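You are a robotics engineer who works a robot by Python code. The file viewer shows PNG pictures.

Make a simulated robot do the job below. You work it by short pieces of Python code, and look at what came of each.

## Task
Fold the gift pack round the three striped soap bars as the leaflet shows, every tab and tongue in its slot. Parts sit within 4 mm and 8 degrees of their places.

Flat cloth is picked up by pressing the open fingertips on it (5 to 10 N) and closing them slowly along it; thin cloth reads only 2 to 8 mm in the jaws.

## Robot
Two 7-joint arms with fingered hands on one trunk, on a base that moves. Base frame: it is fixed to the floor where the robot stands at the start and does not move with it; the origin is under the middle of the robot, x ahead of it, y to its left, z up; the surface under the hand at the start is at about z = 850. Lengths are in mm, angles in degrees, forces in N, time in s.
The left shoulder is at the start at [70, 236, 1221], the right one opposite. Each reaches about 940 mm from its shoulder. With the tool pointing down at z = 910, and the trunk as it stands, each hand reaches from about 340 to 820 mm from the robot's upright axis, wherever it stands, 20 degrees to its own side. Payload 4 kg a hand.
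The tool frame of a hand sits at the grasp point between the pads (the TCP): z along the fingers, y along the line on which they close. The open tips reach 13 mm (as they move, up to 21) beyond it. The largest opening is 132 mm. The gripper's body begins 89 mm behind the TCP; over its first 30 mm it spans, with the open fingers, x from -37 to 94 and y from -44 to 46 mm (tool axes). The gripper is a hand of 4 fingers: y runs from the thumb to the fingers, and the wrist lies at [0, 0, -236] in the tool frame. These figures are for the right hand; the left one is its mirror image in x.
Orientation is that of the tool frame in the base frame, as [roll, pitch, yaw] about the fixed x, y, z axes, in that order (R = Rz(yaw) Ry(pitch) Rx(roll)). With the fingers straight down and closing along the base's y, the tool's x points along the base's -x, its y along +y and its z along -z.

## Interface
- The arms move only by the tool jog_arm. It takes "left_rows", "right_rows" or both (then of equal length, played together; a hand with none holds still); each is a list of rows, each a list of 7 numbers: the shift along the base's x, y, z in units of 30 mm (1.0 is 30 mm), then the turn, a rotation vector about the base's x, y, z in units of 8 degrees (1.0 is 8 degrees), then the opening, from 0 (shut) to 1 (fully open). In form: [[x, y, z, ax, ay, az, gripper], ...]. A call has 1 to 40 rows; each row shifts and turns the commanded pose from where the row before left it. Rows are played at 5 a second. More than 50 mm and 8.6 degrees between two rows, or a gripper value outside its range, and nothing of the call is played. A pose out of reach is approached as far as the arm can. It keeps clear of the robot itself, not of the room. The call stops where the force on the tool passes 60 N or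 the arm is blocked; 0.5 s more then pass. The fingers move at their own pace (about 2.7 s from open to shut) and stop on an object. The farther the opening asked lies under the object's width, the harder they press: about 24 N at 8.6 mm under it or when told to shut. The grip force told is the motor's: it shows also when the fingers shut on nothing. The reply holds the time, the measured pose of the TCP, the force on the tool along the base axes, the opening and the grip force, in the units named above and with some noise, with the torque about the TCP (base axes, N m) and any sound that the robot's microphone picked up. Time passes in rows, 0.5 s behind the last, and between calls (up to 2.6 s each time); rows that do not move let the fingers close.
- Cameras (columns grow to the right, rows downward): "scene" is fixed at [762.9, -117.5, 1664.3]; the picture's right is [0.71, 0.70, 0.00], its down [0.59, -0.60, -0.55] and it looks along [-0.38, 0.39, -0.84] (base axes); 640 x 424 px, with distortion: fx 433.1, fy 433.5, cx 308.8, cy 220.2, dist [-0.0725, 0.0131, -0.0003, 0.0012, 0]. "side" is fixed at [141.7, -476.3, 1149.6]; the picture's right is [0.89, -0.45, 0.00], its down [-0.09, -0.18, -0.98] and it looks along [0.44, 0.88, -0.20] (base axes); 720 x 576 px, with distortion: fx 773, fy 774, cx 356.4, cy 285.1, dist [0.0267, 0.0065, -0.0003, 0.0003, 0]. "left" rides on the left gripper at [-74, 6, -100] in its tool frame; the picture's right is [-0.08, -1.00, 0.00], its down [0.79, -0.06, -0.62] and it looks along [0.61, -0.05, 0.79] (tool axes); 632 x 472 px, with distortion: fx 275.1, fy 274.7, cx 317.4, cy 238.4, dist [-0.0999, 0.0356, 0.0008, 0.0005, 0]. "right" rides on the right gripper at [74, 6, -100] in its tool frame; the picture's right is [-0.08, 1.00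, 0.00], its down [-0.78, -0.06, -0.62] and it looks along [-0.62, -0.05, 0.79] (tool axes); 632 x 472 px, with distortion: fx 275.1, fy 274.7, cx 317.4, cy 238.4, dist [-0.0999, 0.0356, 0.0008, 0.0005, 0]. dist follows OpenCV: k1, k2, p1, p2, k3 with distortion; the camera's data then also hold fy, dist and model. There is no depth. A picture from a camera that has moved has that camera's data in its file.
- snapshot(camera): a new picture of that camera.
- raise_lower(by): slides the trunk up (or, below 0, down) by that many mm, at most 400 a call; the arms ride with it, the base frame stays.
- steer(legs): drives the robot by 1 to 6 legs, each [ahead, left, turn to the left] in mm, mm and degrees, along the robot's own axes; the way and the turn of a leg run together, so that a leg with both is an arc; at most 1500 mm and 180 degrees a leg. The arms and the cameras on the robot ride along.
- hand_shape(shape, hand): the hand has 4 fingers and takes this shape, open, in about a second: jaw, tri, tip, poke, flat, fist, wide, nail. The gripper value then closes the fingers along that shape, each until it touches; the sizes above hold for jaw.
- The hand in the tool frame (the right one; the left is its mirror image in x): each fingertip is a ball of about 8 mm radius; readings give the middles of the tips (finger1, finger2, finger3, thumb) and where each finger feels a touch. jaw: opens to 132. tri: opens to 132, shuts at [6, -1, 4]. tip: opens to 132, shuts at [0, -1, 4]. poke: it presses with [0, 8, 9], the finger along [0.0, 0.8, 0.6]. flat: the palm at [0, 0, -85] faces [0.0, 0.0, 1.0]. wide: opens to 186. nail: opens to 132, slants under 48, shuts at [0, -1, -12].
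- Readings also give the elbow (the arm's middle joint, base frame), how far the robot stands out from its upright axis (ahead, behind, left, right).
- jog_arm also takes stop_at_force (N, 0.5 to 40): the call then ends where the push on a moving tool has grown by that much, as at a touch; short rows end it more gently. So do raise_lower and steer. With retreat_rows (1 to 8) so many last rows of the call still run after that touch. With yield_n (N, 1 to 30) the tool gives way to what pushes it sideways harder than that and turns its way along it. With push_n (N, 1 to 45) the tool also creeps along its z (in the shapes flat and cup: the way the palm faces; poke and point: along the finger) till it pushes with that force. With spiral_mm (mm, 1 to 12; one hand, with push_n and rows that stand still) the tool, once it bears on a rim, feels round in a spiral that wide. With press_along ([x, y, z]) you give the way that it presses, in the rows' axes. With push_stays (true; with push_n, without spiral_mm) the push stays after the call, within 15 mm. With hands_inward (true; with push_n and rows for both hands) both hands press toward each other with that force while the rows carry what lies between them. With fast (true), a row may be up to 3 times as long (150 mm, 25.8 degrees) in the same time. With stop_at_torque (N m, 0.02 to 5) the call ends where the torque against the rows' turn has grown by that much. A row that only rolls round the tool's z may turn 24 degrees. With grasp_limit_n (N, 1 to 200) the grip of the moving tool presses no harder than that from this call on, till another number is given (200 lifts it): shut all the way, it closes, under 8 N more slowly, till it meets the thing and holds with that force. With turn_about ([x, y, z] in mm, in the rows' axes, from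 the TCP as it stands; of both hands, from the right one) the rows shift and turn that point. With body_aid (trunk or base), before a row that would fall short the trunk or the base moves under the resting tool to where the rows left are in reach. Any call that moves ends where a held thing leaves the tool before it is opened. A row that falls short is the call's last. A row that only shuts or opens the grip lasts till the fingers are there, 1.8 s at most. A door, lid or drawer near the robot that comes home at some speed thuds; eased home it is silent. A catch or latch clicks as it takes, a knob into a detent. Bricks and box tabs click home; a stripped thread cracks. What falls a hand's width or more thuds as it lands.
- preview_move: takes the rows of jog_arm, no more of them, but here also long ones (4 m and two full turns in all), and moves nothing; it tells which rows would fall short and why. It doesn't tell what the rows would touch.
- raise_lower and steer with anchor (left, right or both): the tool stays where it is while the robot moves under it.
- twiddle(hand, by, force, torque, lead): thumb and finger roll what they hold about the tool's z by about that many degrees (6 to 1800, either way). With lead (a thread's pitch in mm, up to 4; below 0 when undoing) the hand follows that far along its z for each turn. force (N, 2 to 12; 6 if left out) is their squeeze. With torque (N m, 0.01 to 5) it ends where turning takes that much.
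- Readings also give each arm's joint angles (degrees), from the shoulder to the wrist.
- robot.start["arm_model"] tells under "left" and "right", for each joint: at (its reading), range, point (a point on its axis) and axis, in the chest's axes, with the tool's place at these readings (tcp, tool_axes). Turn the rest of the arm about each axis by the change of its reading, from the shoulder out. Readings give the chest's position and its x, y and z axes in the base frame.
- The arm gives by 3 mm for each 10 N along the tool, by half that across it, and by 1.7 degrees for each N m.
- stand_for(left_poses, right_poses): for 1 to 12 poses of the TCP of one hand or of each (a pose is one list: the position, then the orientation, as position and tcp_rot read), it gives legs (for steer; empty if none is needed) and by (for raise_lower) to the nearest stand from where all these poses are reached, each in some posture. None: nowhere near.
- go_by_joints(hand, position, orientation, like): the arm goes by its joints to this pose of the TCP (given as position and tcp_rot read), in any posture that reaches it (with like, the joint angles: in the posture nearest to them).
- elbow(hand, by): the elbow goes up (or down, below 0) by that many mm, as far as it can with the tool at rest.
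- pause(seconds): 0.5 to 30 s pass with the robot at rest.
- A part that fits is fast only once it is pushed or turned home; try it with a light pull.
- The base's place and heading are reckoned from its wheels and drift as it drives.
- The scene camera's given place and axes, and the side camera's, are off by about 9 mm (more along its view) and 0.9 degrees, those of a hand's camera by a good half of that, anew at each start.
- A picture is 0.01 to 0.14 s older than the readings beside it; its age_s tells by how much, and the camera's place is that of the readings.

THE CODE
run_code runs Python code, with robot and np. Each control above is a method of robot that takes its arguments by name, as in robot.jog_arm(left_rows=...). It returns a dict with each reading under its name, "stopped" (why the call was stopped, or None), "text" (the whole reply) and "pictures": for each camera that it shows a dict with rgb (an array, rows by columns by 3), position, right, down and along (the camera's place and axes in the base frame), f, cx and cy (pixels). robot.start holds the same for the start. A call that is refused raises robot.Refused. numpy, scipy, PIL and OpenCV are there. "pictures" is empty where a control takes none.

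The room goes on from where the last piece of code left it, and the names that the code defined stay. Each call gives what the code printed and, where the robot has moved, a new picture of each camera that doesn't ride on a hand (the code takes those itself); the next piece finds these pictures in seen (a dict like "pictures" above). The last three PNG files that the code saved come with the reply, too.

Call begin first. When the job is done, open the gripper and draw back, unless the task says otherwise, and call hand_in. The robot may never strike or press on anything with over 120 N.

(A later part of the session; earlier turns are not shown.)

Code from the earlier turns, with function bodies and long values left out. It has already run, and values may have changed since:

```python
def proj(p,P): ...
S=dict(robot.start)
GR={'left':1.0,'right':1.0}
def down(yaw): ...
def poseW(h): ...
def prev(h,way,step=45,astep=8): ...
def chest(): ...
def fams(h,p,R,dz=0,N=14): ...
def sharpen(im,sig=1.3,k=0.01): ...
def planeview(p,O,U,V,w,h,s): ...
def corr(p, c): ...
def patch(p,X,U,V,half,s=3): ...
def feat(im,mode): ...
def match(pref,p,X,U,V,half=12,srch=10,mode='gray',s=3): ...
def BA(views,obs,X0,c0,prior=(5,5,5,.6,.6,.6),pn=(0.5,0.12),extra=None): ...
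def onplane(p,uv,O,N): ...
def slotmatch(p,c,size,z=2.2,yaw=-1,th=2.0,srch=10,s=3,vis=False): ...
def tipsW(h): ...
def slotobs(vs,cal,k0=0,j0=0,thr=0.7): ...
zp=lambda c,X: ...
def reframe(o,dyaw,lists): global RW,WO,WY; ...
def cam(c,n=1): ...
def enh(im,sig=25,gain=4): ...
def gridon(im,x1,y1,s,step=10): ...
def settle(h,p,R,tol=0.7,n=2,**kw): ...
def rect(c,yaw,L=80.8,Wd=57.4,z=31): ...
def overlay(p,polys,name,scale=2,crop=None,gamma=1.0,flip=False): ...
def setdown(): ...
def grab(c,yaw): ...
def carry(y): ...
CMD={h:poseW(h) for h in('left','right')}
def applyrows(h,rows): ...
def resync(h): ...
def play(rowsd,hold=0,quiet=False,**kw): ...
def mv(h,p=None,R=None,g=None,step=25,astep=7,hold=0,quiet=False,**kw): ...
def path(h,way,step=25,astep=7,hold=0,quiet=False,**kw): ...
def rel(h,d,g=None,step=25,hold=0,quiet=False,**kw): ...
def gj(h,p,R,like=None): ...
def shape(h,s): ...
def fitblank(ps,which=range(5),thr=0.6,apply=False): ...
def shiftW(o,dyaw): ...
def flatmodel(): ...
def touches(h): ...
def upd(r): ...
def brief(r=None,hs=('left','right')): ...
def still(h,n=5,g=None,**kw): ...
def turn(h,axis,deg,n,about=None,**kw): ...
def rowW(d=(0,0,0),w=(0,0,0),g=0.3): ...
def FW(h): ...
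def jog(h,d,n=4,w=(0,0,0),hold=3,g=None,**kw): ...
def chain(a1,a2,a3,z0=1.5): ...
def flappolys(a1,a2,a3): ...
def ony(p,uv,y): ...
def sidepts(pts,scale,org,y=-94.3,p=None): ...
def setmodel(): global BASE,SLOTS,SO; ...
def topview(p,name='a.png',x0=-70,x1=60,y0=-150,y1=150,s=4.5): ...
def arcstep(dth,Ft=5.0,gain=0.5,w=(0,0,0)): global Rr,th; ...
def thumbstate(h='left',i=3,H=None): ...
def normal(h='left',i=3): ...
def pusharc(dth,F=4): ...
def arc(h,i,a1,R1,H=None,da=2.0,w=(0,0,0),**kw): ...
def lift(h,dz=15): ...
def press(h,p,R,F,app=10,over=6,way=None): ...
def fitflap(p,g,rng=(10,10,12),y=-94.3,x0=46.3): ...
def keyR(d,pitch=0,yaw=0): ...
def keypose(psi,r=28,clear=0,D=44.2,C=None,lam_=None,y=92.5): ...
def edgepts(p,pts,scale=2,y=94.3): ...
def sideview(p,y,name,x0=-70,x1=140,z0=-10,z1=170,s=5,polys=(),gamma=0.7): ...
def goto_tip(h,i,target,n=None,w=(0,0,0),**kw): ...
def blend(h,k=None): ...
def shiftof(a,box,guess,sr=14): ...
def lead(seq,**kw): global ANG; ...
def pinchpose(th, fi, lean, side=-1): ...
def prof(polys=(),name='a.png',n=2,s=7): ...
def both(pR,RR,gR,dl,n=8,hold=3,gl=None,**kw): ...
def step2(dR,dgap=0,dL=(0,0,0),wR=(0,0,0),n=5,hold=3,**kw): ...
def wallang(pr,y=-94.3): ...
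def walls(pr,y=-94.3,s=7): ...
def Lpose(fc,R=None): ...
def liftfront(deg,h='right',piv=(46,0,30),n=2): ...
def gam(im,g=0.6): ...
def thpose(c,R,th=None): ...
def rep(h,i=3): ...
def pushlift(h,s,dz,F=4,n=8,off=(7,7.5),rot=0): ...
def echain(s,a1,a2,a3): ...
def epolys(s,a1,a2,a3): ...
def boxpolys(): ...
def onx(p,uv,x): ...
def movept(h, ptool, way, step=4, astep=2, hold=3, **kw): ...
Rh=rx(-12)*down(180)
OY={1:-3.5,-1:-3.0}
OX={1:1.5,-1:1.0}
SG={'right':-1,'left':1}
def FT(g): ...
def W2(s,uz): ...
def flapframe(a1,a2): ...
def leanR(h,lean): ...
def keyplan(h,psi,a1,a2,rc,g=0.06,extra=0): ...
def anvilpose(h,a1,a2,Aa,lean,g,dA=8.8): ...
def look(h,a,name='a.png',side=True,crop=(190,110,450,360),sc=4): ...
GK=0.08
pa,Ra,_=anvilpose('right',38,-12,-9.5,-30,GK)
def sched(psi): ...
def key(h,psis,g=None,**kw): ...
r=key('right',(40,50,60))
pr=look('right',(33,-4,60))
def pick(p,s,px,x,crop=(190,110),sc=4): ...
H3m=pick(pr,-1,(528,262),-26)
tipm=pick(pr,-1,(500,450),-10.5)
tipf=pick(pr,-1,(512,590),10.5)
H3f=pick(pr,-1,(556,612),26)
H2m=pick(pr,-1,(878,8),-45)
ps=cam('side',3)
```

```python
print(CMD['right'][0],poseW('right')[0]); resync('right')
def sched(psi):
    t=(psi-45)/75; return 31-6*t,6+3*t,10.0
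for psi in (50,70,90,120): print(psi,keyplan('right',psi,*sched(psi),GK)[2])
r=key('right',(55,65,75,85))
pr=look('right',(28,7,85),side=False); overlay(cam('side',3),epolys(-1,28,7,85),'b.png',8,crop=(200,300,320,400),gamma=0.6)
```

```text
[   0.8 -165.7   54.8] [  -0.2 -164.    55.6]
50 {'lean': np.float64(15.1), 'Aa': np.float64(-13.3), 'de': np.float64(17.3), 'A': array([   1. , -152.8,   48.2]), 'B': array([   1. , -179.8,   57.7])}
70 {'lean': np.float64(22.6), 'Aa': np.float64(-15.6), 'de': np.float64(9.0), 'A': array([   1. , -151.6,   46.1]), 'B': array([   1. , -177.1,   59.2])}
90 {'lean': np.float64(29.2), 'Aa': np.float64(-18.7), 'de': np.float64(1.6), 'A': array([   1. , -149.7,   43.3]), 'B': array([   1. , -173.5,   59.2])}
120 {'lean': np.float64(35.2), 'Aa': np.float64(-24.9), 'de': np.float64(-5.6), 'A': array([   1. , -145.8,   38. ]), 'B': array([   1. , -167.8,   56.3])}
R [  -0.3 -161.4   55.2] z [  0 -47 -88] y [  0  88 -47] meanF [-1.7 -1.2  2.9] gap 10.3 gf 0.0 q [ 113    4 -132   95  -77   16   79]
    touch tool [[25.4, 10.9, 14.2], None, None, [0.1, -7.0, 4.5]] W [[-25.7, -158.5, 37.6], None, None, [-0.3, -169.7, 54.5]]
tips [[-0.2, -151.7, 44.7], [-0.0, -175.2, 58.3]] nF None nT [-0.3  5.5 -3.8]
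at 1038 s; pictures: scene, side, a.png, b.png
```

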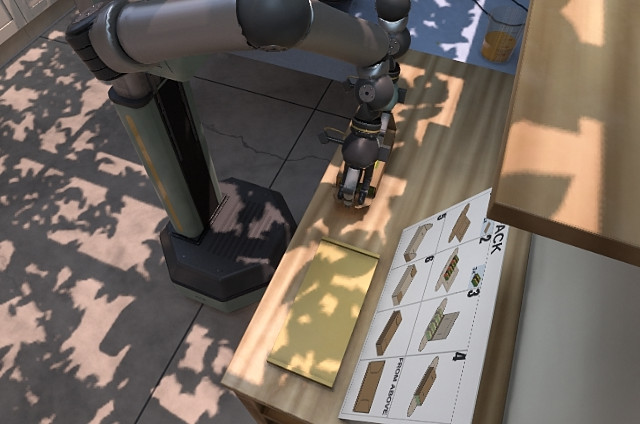

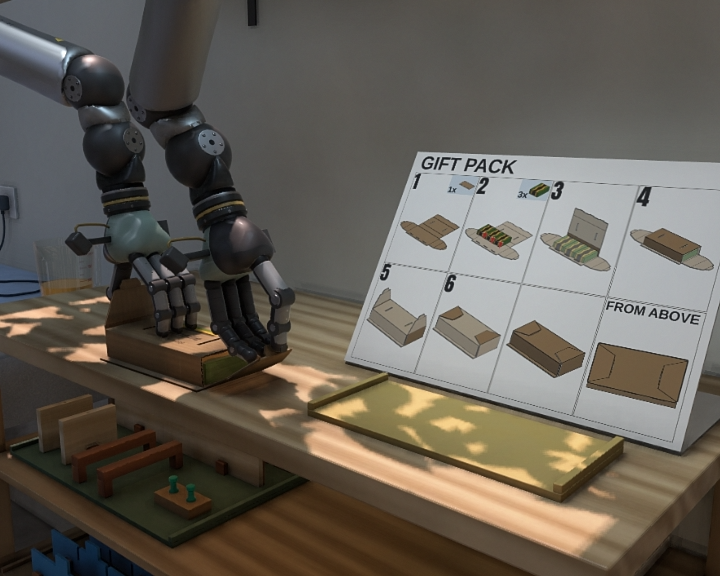

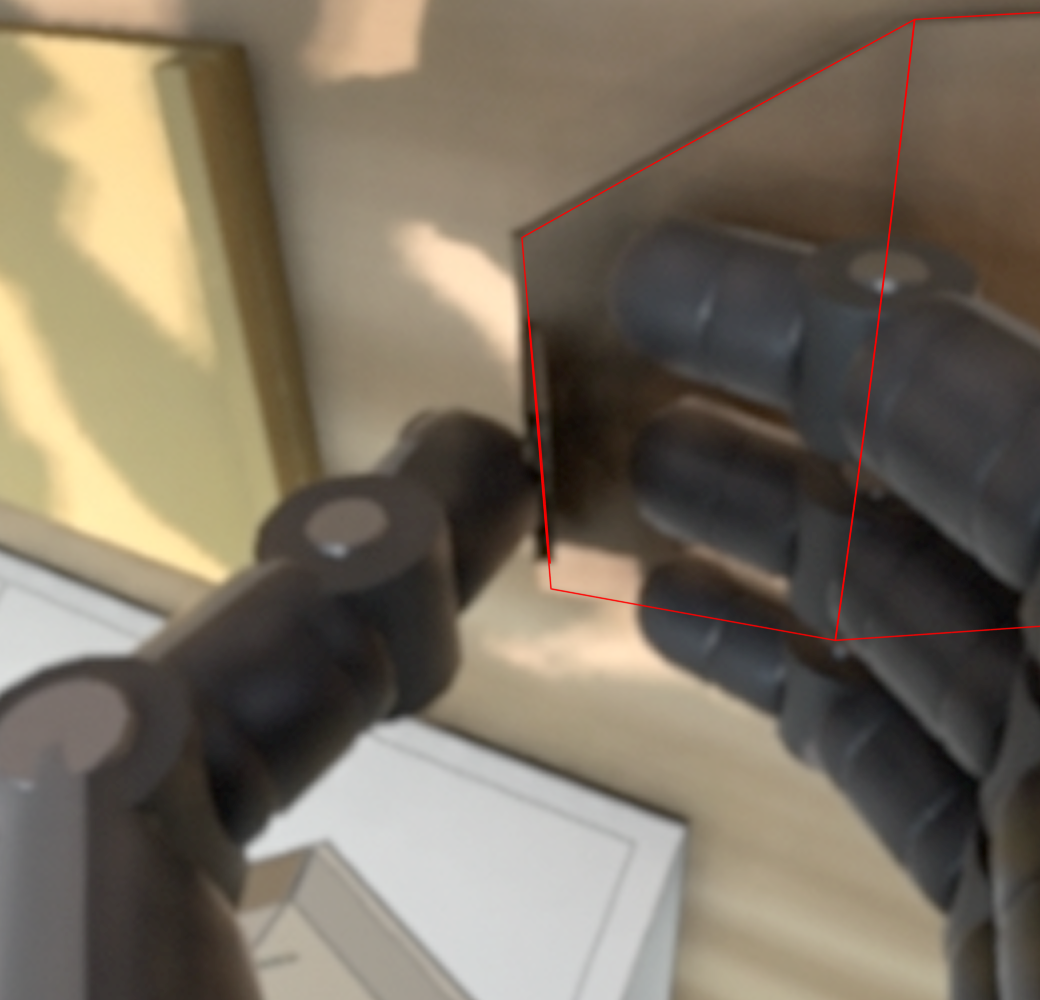

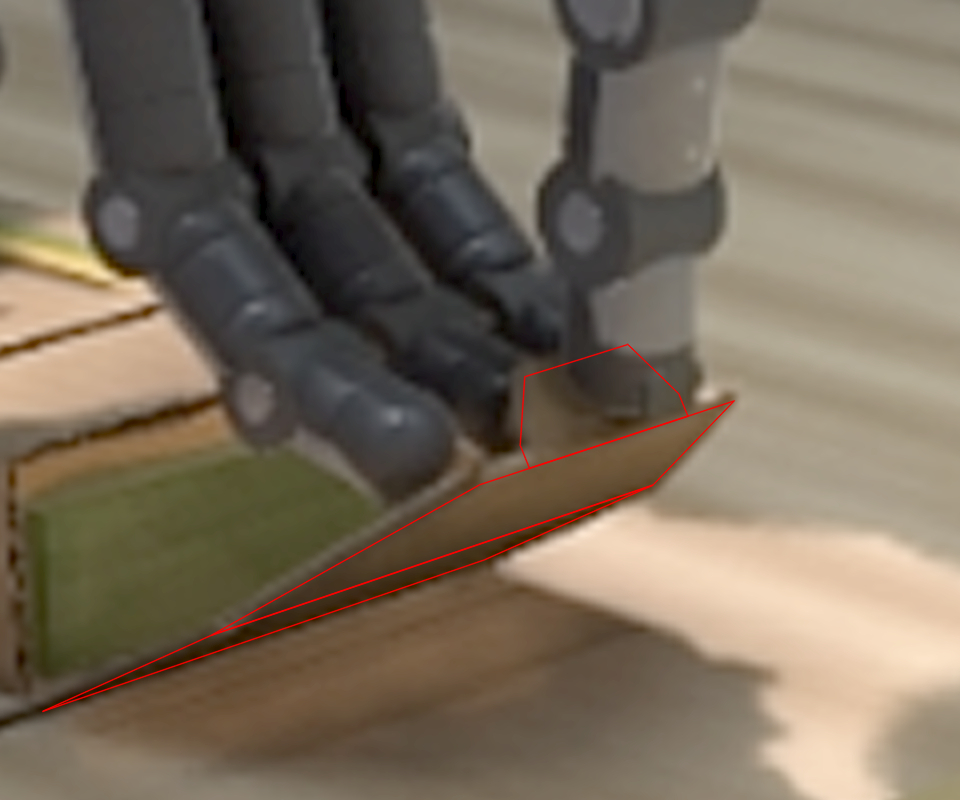

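```python
def sched(psi):
    t=(psi-85)/40; return 28-6*t,7+1*t,10.0-0.5*t
for psi in (85,105,125): print(psi,keyplan('right',psi,*sched(psi),GK)[2])
t=prev('right',[keyplan('right',psi,*sched(psi),GK)[:2]+(None,) for psi in (95,105,115,125)])
if 'every row' in t:
    r=key('right',(95,105)); r=key('right',(115,125))
    pr=look('right',(22,8,125),side=False); overlay(cam('side',3),epolys(-1,22,8,125),'b.png',8,crop=(200,300,320,400),gamma=0.6)
```

```text
85 {'lean': np.float64(27.2), 'Aa': np.float64(-17.9), 'de': np.float64(3.4), 'A': array([   1. , -150.3,   44.2]), 'B': array([   1. , -174.7,   59.2])}
105 {'lean': np.float64(30.5), 'Aa': np.float64(-21.6), 'de': np.float64(-2.4), 'A': array([   1. , -149.1,   39.6]), 'B': array([   1. , -172.6,   56. ])}
125 {'lean': np.float64(30.9), 'Aa': np.float64(-25.9), 'de': np.float64(-5.3), 'A': array([   1. , -147.1,   34.9]), 'B': array([   1. , -170.5,   51.5])}
PREVIEW 4 rows: every row is in reach
right fingertips at the last pose, as now bent (base frame): [[414.0, 324.0, 885.0], [435.0, 334.0, 884.0], [455.0, 345.0, 884.0], [444.0, 314.0, 899.0]]
R [   2.8 -160.1   51.2] z [  0 -51 -86] y [  0  86 -51] meanF [-0.5 -2.8  2.8] gap 11.6 gf 0.0 q [ 114   -1 -136   94  -74   19   80]
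    touch tool [[25.6, 13.4, 15.3], None, None, [-0.1, -7.4, 5.4]] W [[-22.8, -156.4, 31.2], None, None, [3.0, -169.2, 50.3]]
tips [[2.9, -150.9, 40.2], [2.7, -174.4, 55.7]] nF None nT [ 0.3  5.2 -5.4]
R [   2.7 -158.5   46. ] z [  0 -52 -85] y [  0  85 -52] meanF [ 0.4 -2.8  2.2] gap 11.8 gf 0.1 q [ 114   -2 -137   93  -75   19   81]
    touch tool [[28.2, 13.3, 13.5], None, None, [0.5, -8.3, 5.5]] W [[-25.5, -154.3, 27.4], None, None, [2.2, -168.4, 45.6]]
tips [[2.8, -149.5, 34.9], [2.5, -172.7, 50.7]] nF None nT [-0.3  4.3 -5.1]
at 1041 s; pictures: scene, side, a.png, b.png
```

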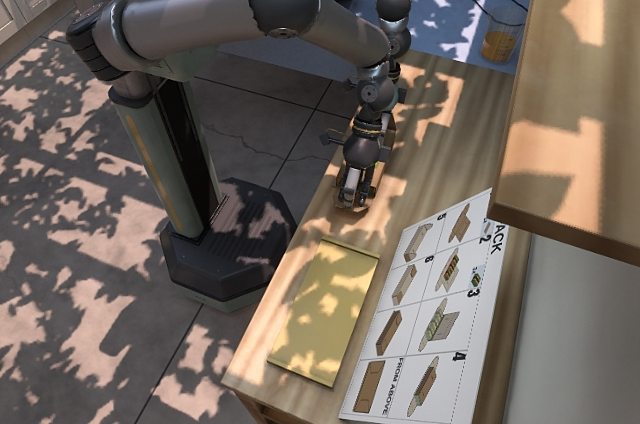

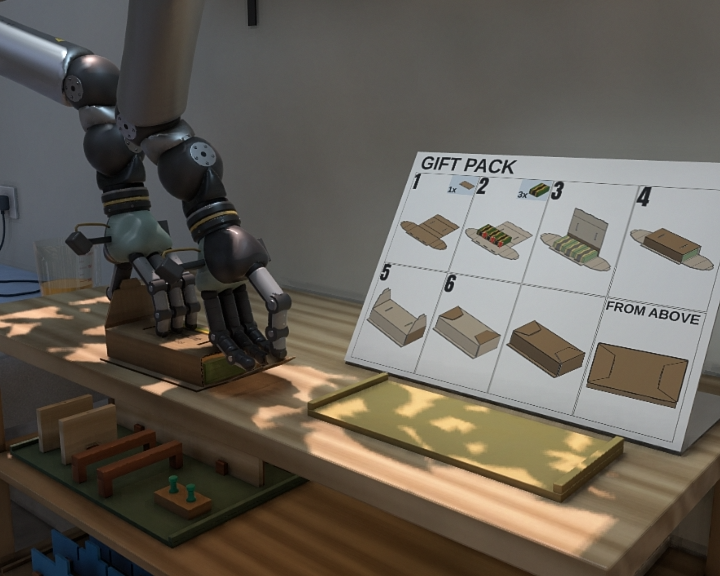

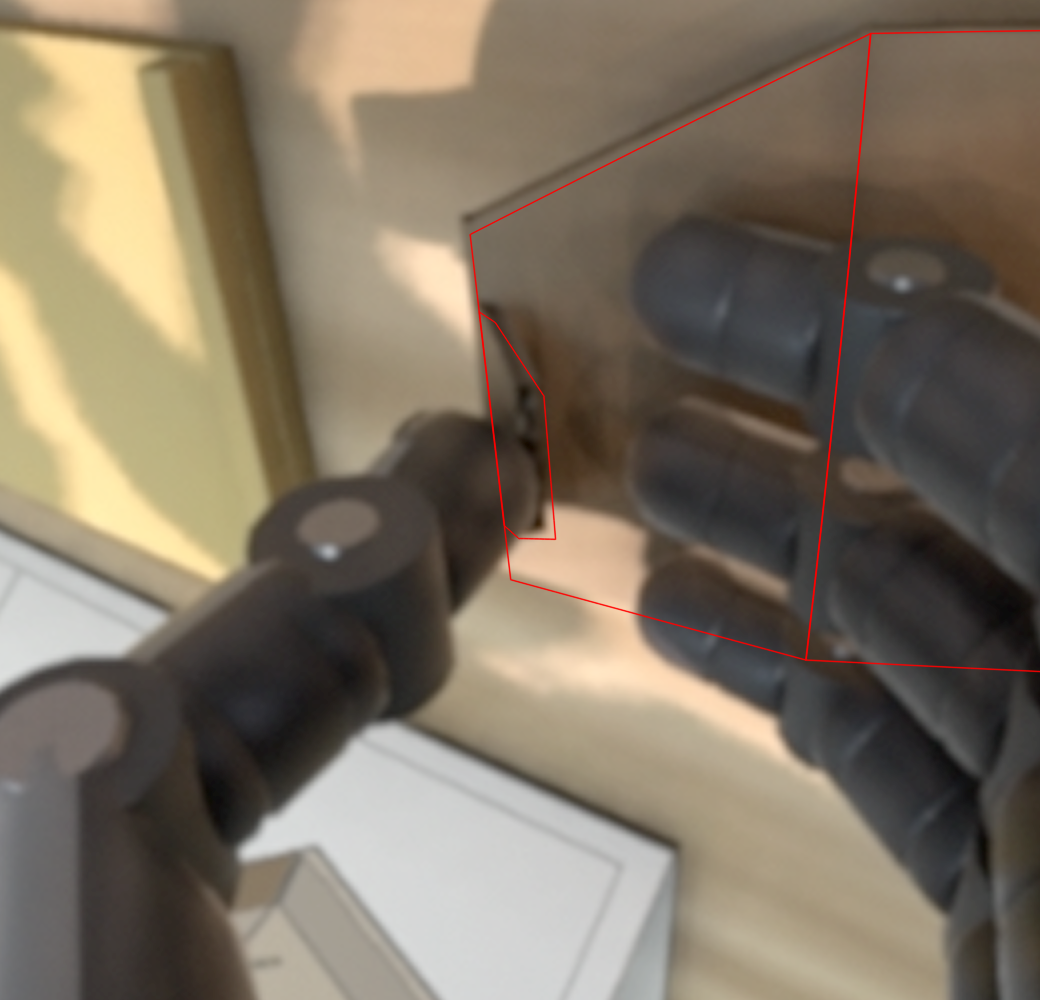

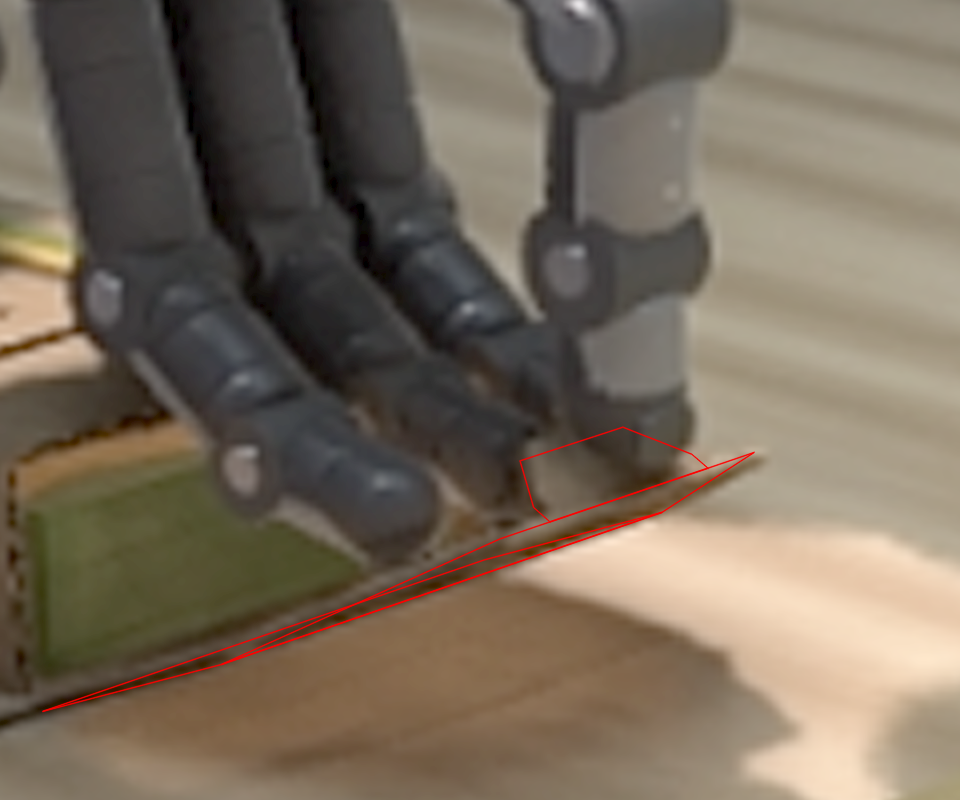

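```python
r=key('right',(134,))
r=key('right',(120,105,90,78))
# open with the fingers staying put, then let the piece rise
p,R=CMD['right']; yv=R.as_matrix()[:,1]
r=jog('right',-yv*66*0.2,n=6,g=GK+0.2,hold=2,quiet=True)
way=[anvilpose('right',a1,0,-20,l,GK+0.2,dA=10) for a1,l in ((38,18),(48,12),(58,8),(66,5))]
r=path('right',way,step=5,astep=4,hold=2)
pr=look('right',(55,0,88),side=False); overlay(cam('side',3),epolys(-1,55,0,88),'b.png',8,crop=(190,290,320,400),gamma=0.6)
```

```text
R [   1.6 -157.2   43.4] z [  1 -50 -86] y [  0  86 -50] meanF [-0.4 -2.6  1.9] gap 11.1 gf 0.0 q [ 114   -2 -136   94  -74   18   81]
    touch tool [None, None, None, [0.1, -9.1, 7.7]] W [None, None, None, [1.6, -169.0, 41.3]]
tips [[1.7, -148.0, 32.4], [2.1, -172.2, 48.3]] nF None nT [-0.5  3.2 -7. ]
R [   0.5 -161.7   54.9] z [  0 -44 -90] y [  0  90 -44] meanF [-0.2 -0.2  0.4] gap 10.3 gf 0.0 q [ 116    4 -135   97  -72   18   80]
    touch tool [None, None, None, [0.0, -5.5, 5.1]] W [None, None, None, [0.5, -168.8, 52.7]]
tips [[0.5, -151.6, 44.7], [0.2, -177.1, 58.3]] nF None nT [ 0.4  8.3 -5.6]
R [   0.8 -144.7   71.1] z [   1  -10 -100] y [ -1 100 -10] meanF [-0.3 -0.2  0.2] gap 37.5 gf 0.2 q [ 117   22 -128  104  -64   16   75]
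at 1050 s; pictures: scene, side, a.png, b.png
```

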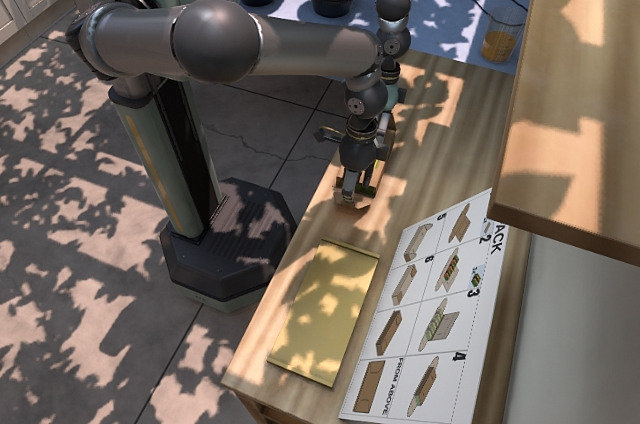

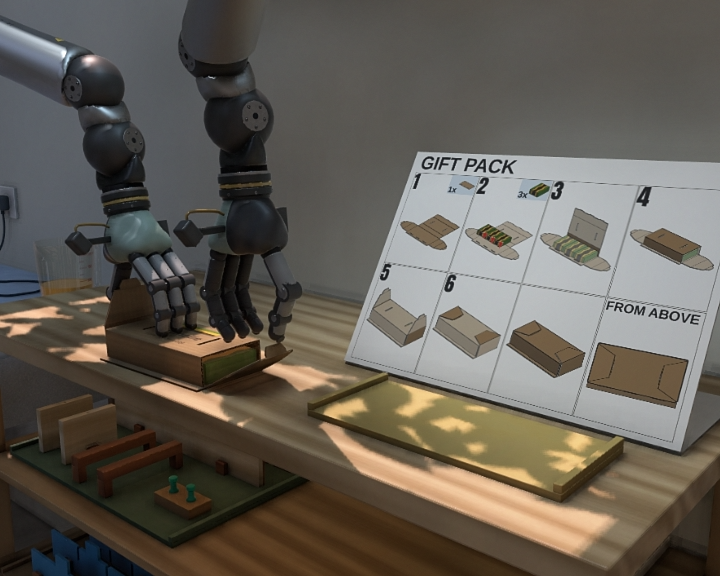

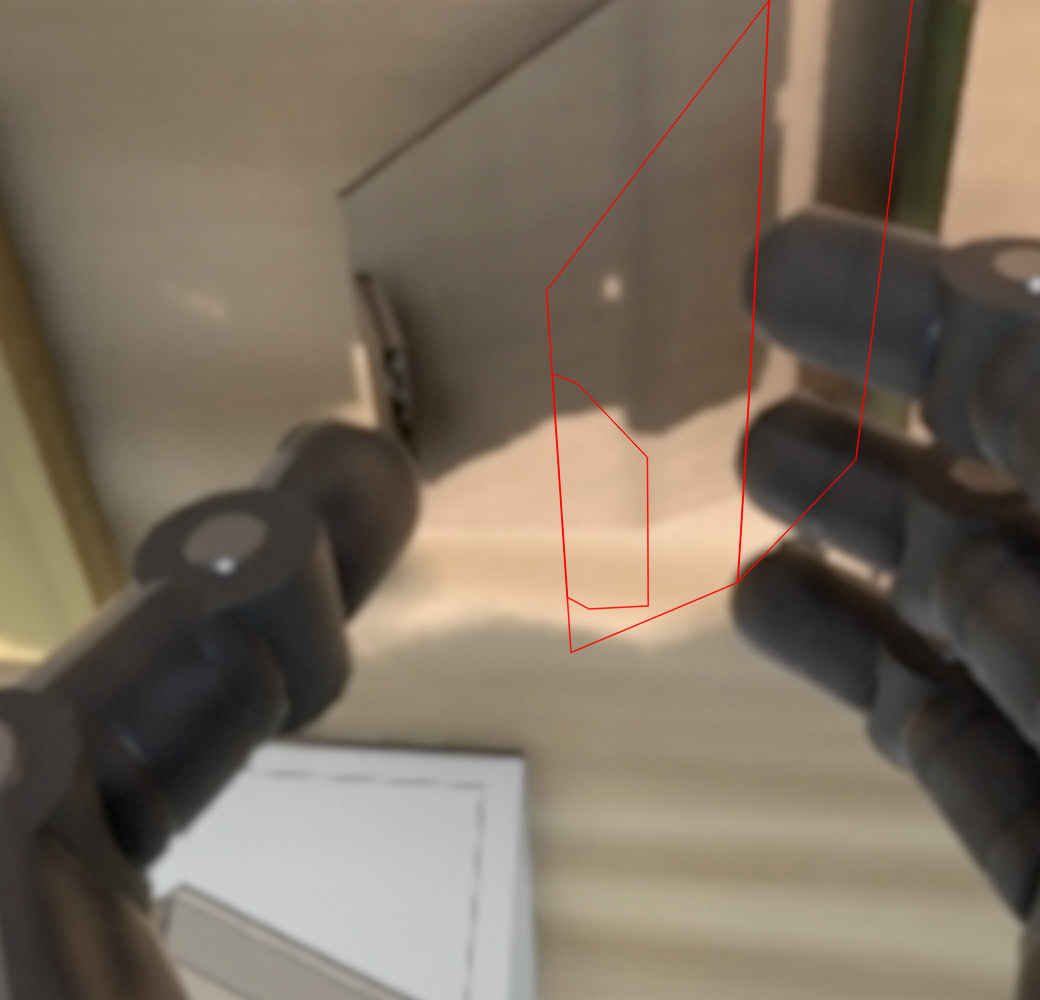

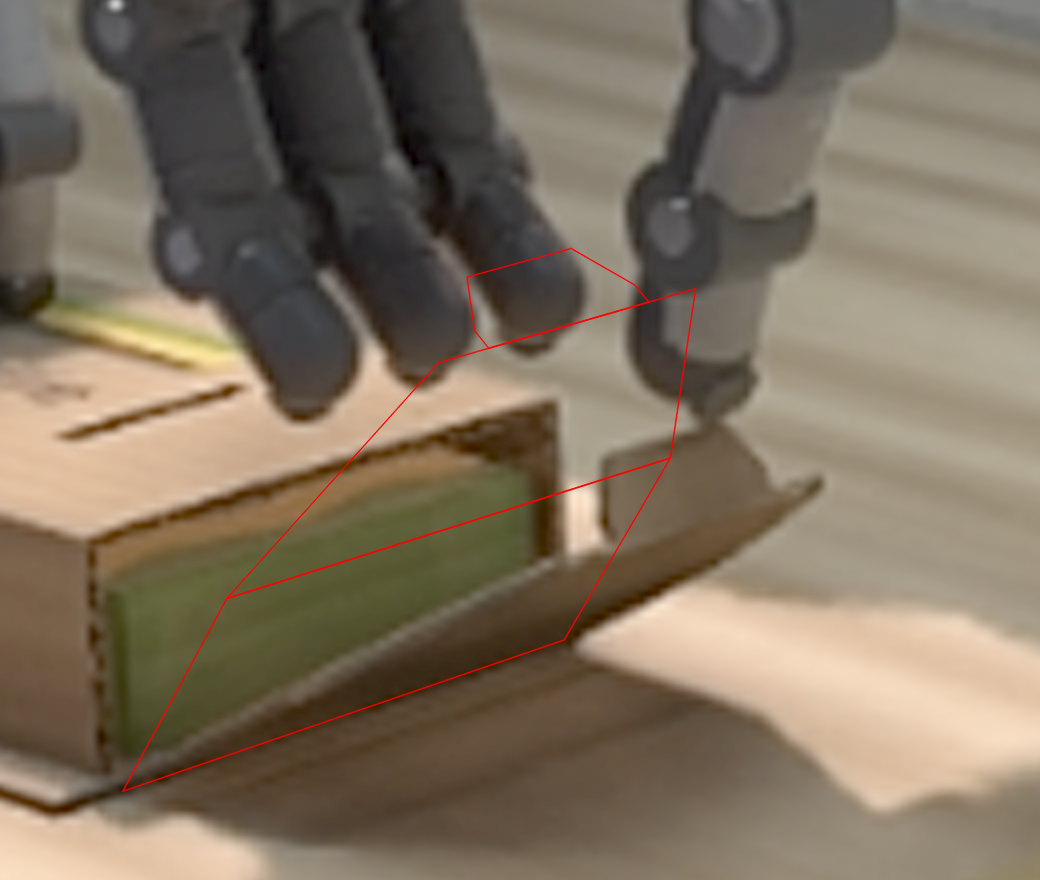

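```python
resync('left')
r=upd(robot.jog_arm(left_rows=[rowW((0,0.5,3),g=GR['left'])]*4+[rowW(g=GR['left'])]*2)); resync('left'); brief(None,('left',))
r=mv('left',(-1,110,52),Rh,step=7,quiet=True)
r=mv('left',(-1,114,66),down(180),g=1.0,step=5,astep=3,hold=4,quiet=True)
r=press('left',(-1,112,53.5),down(180),15)
pr=cam('right',3); 
for nm,px,x in (('H3',(341,195),-26),('tip',(397,350),-10.5)): print(nm,pick(pr,-1,px,x))
overlay(pr,epolys(-1,30,2,90),'a.png',4,crop=(190,70,450,330),gamma=0.7); overlay(cam('side',3),epolys(-1,30,2,90),'b.png',8,crop=(190,290,320,400),gamma=0.6)
```

```text
L [-1.7 57.1 45. ] z [  0 -21 -98] y [  0 -98  21] meanF [-0.   0.6  0.1] gap 86.5 gf 0.0 q [ 105   25 -115  104  -57   10   82]
L [ -1. 112.  48.] z [   1   -3 -100] y [   0 -100    3] meanF [-0.   2.7 11.6] gap 131.7 gf 0.0 q [ 108   24 -117  104  -65   11   81]
    touch tool [[-23.5, 74.6, 11.1], [0.5, 74.3, 11.2], [22.9, 74.2, 11.3], None] W [[-24.7, 37.1, 39.3], [-0.7, 37.3, 39.4], [21.7, 37.3, 39.5], None]
H3 [172.8  41.9]
tip [165.5  54.4]
at 1061 s; pictures: scene, side, a.png, b.png
```

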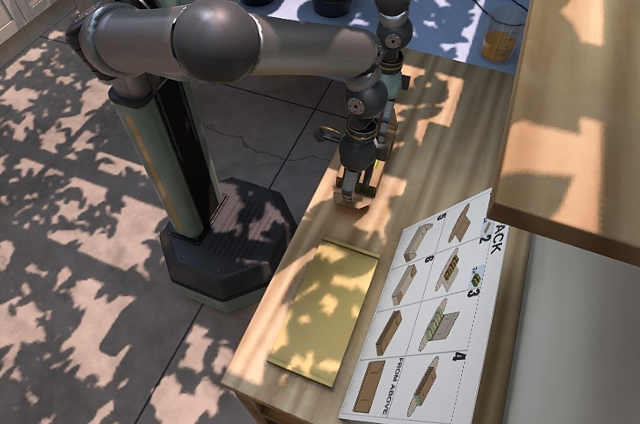

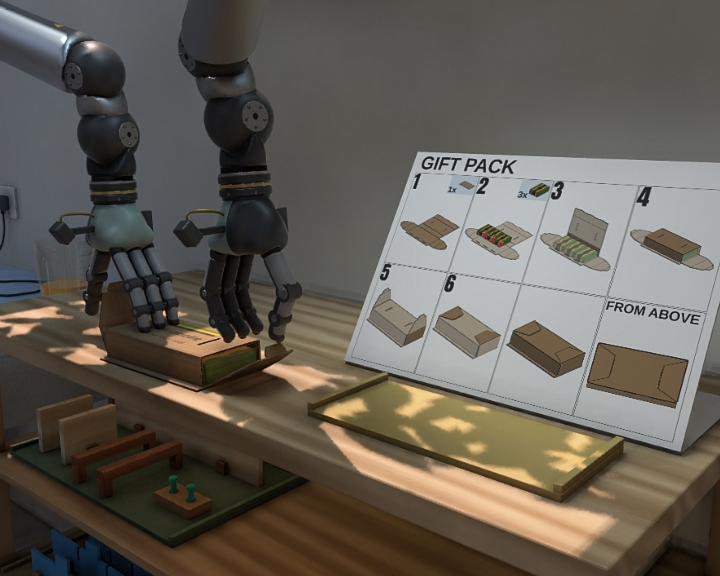

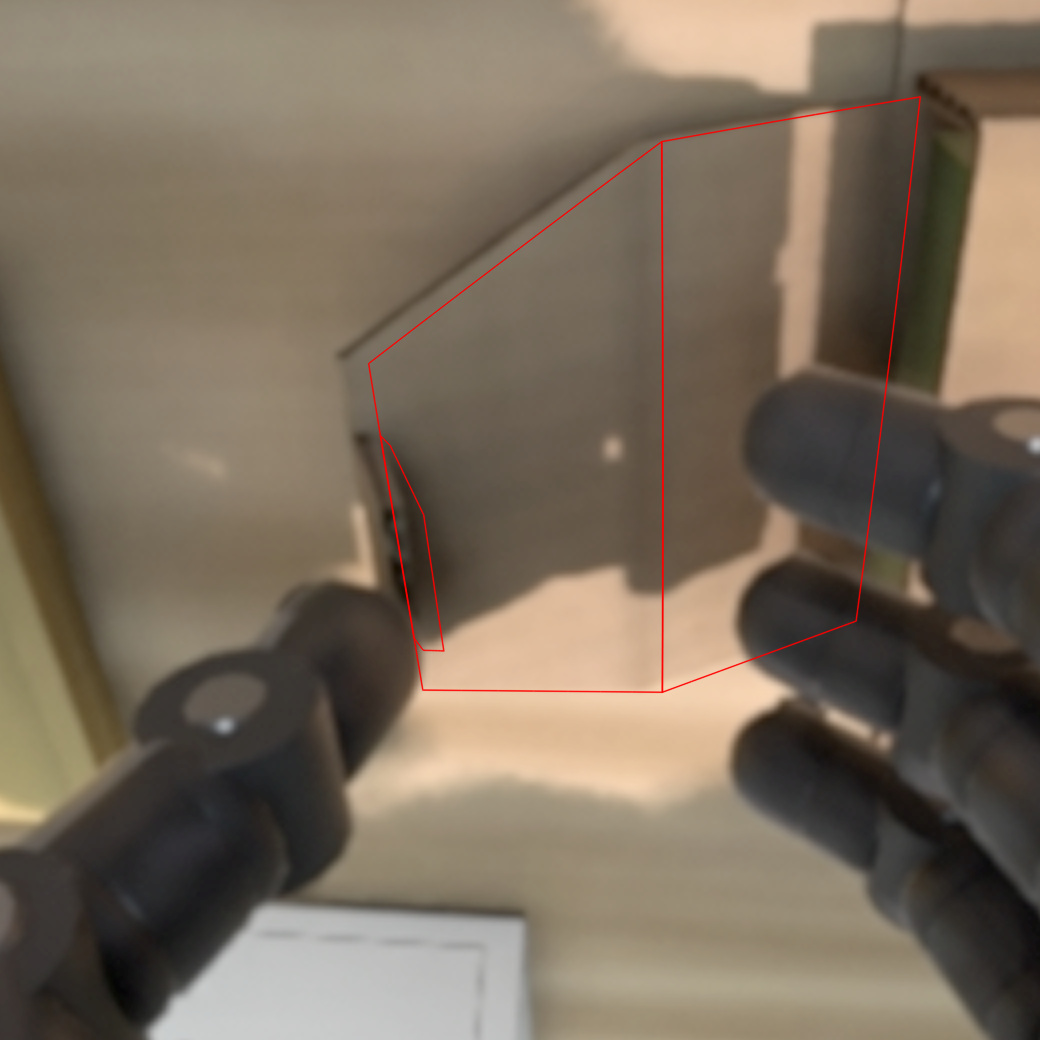

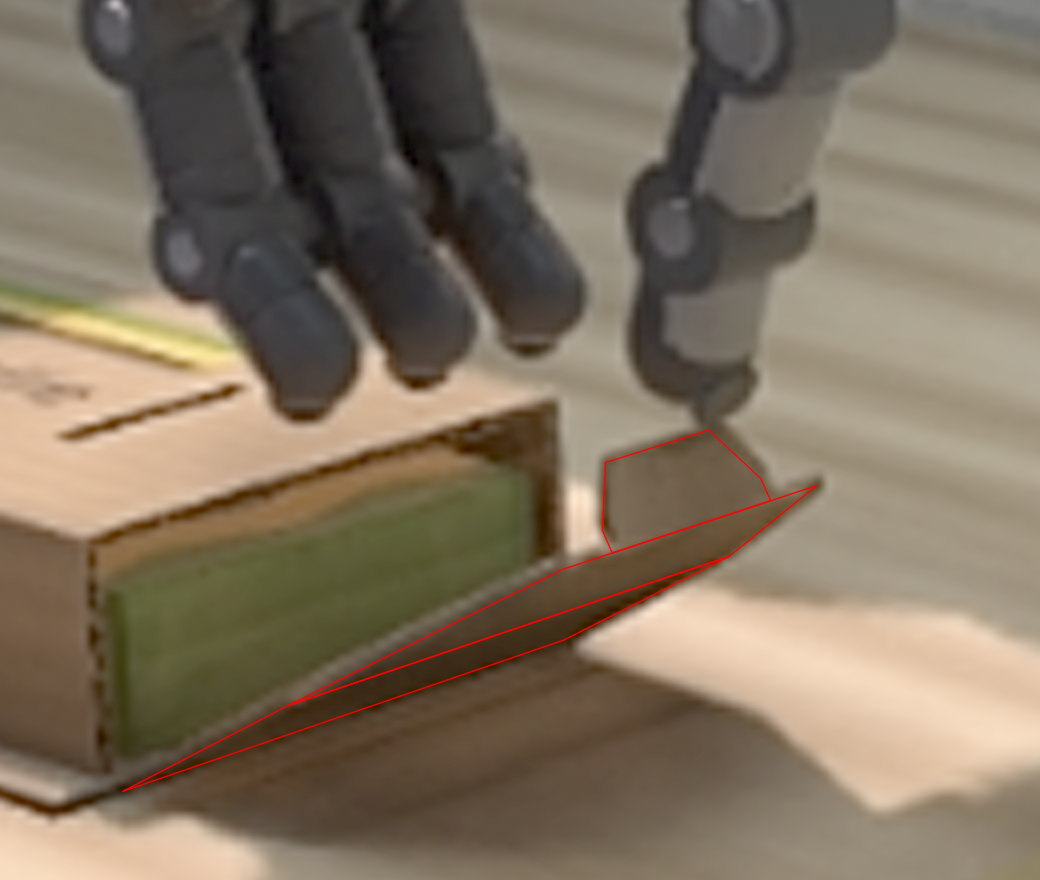

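```python
def thumbplan(h,a1,a2,d,R,g,clear=0):
    H2,H3,ea,eb=flapframe(a1,a2); return W2(SG[h],H2+d*ea+(9.9+clear)*eb)-R.apply(FT(g)[1]),R,g
def phase1(h,g=0.28,a0=(30,2)):
    app=[thumbplan(h,*a0,75,leanR(h,-10),g,-15),thumbplan(h,*a0,70,leanR(h,-35),g,5),thumbplan(h,*a0,35,leanR(h,-35),g,4)]
    up=[thumbplan(h,a1,a2,d,leanR(h,l),g) for a1,a2,d,l in ((32,4,35,-35),(42,8,35,-31),(54,12,34.5,-26),(66,15,34,-21),(78,18,33.5,-16),(90,21,33,-12),(90.5,32,32,-9),(90.5,43,31,-6),(90.5,54,30,-3),(90.5,63,29,0))]
    return app,up
app,up=phase1('right')
t=prev('right',app+up)
r=path('right',app[:2],step=8,astep=5,quiet=True,stop_at_force=3); assert not r['stopped']
r=path('right',app[2:]+up[:6],step=4,stop_at_force=5,hold=3); rep('right')
overlay(cam('side',3),epolys(-1,90,21,90),'b.png',6,crop=(150,260,330,400),gamma=0.6)
pr=look('right',(90,21,90),side=False,crop=(170,70,470,360))
```

```text
PREVIEW 17 rows: every row is in reach
right fingertips at the last pose, as now bent (base frame): [[360.0, 437.0, 914.0], [381.0, 447.0, 914.0], [402.0, 456.0, 914.0], [404.0, 397.0, 916.0]]
R [  0.9 -70.3  85.6] z [  0  20 -98] y [ 0 98 20] meanF [ 0.6 -4.1 -0.5] gap 36.9 gf 0.1 q [ 112   28 -118  106  -56   17   76]
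    touch tool [None, None, None, [0.0, -22.6, 8.5]] W [None, None, None, [1.0, -90.7, 72.7]]
r c [  0.6 -96.1  75.8] F [ 0.6 -4.1 -0.5] n [ 0.4  5.4 -3.1] [3] None []
at 1072 s; pictures: scene, side, b.png, a.png
```

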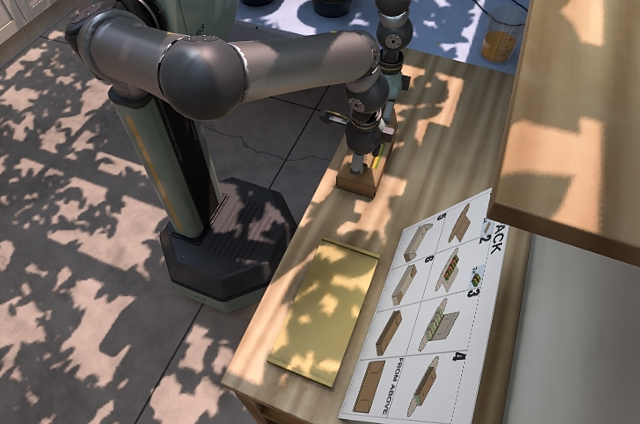

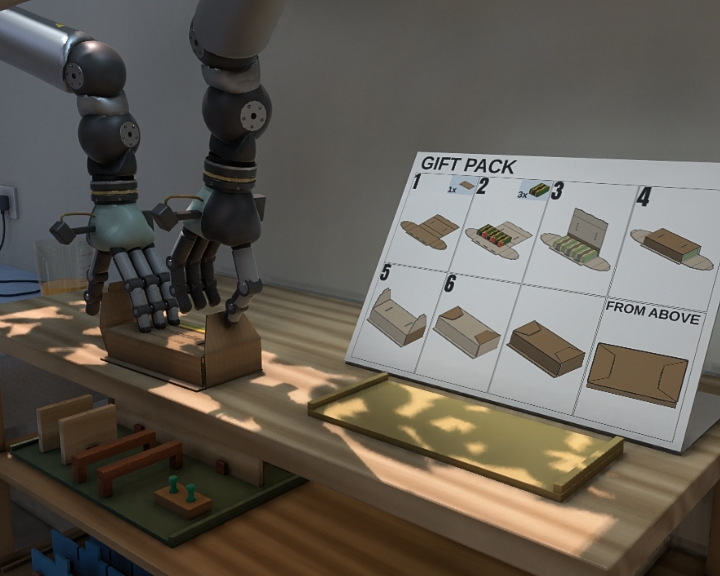

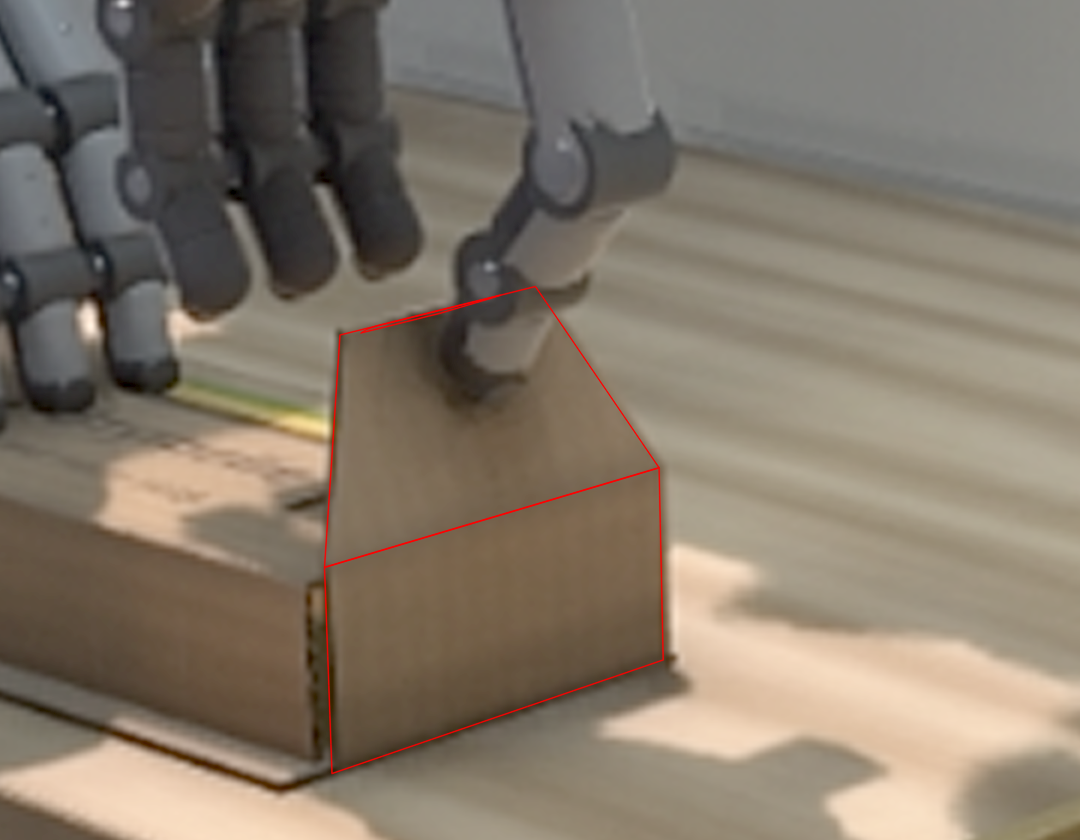

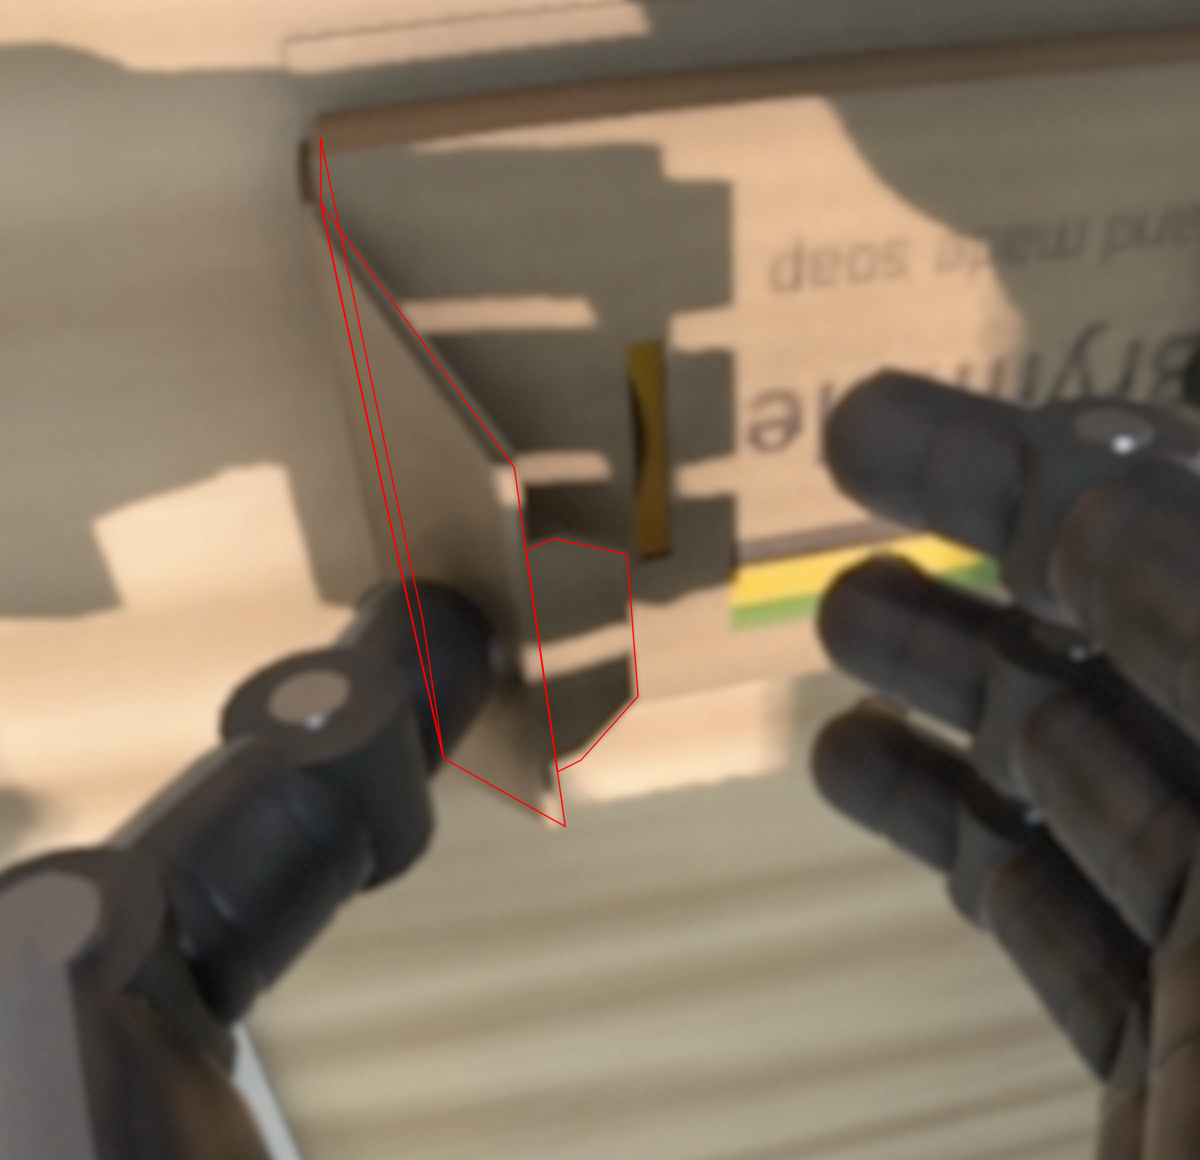

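```python
for w in up[6:]:
    r=path('right',[w],step=3,stop_at_force=6,hold=3,quiet=True); rep('right')
overlay(cam('side',3),epolys(-1,90,63,95),'b.png',8,crop=(160,290,290,400),gamma=0.6)
pr=look('right',(90,63,95),side=False,crop=(170,70,470,360))
```

```text
r c [ -0.  -89.   76.1] F [ 0.3 -4.   0.4] n [ 0.4  6.6 -5.8] [3] None []
r c [  1.6 -84.5  70.8] F [ 0.1 -3.1  1.5] n [-0.6  6.2 -4.8] [3] None []
r c [  1.2 -80.1  68.9] F [ 0.8 -3.5  1.9] n [-0.3  5.9 -6.4] [3] None []
r c [  1.5 -76.7  64.8] F [-0.2 -3.2  2.4] n [ 0.5  1.3 -7.8] [3] None []
at 1078 s; pictures: scene, side, b.png, a.png
```

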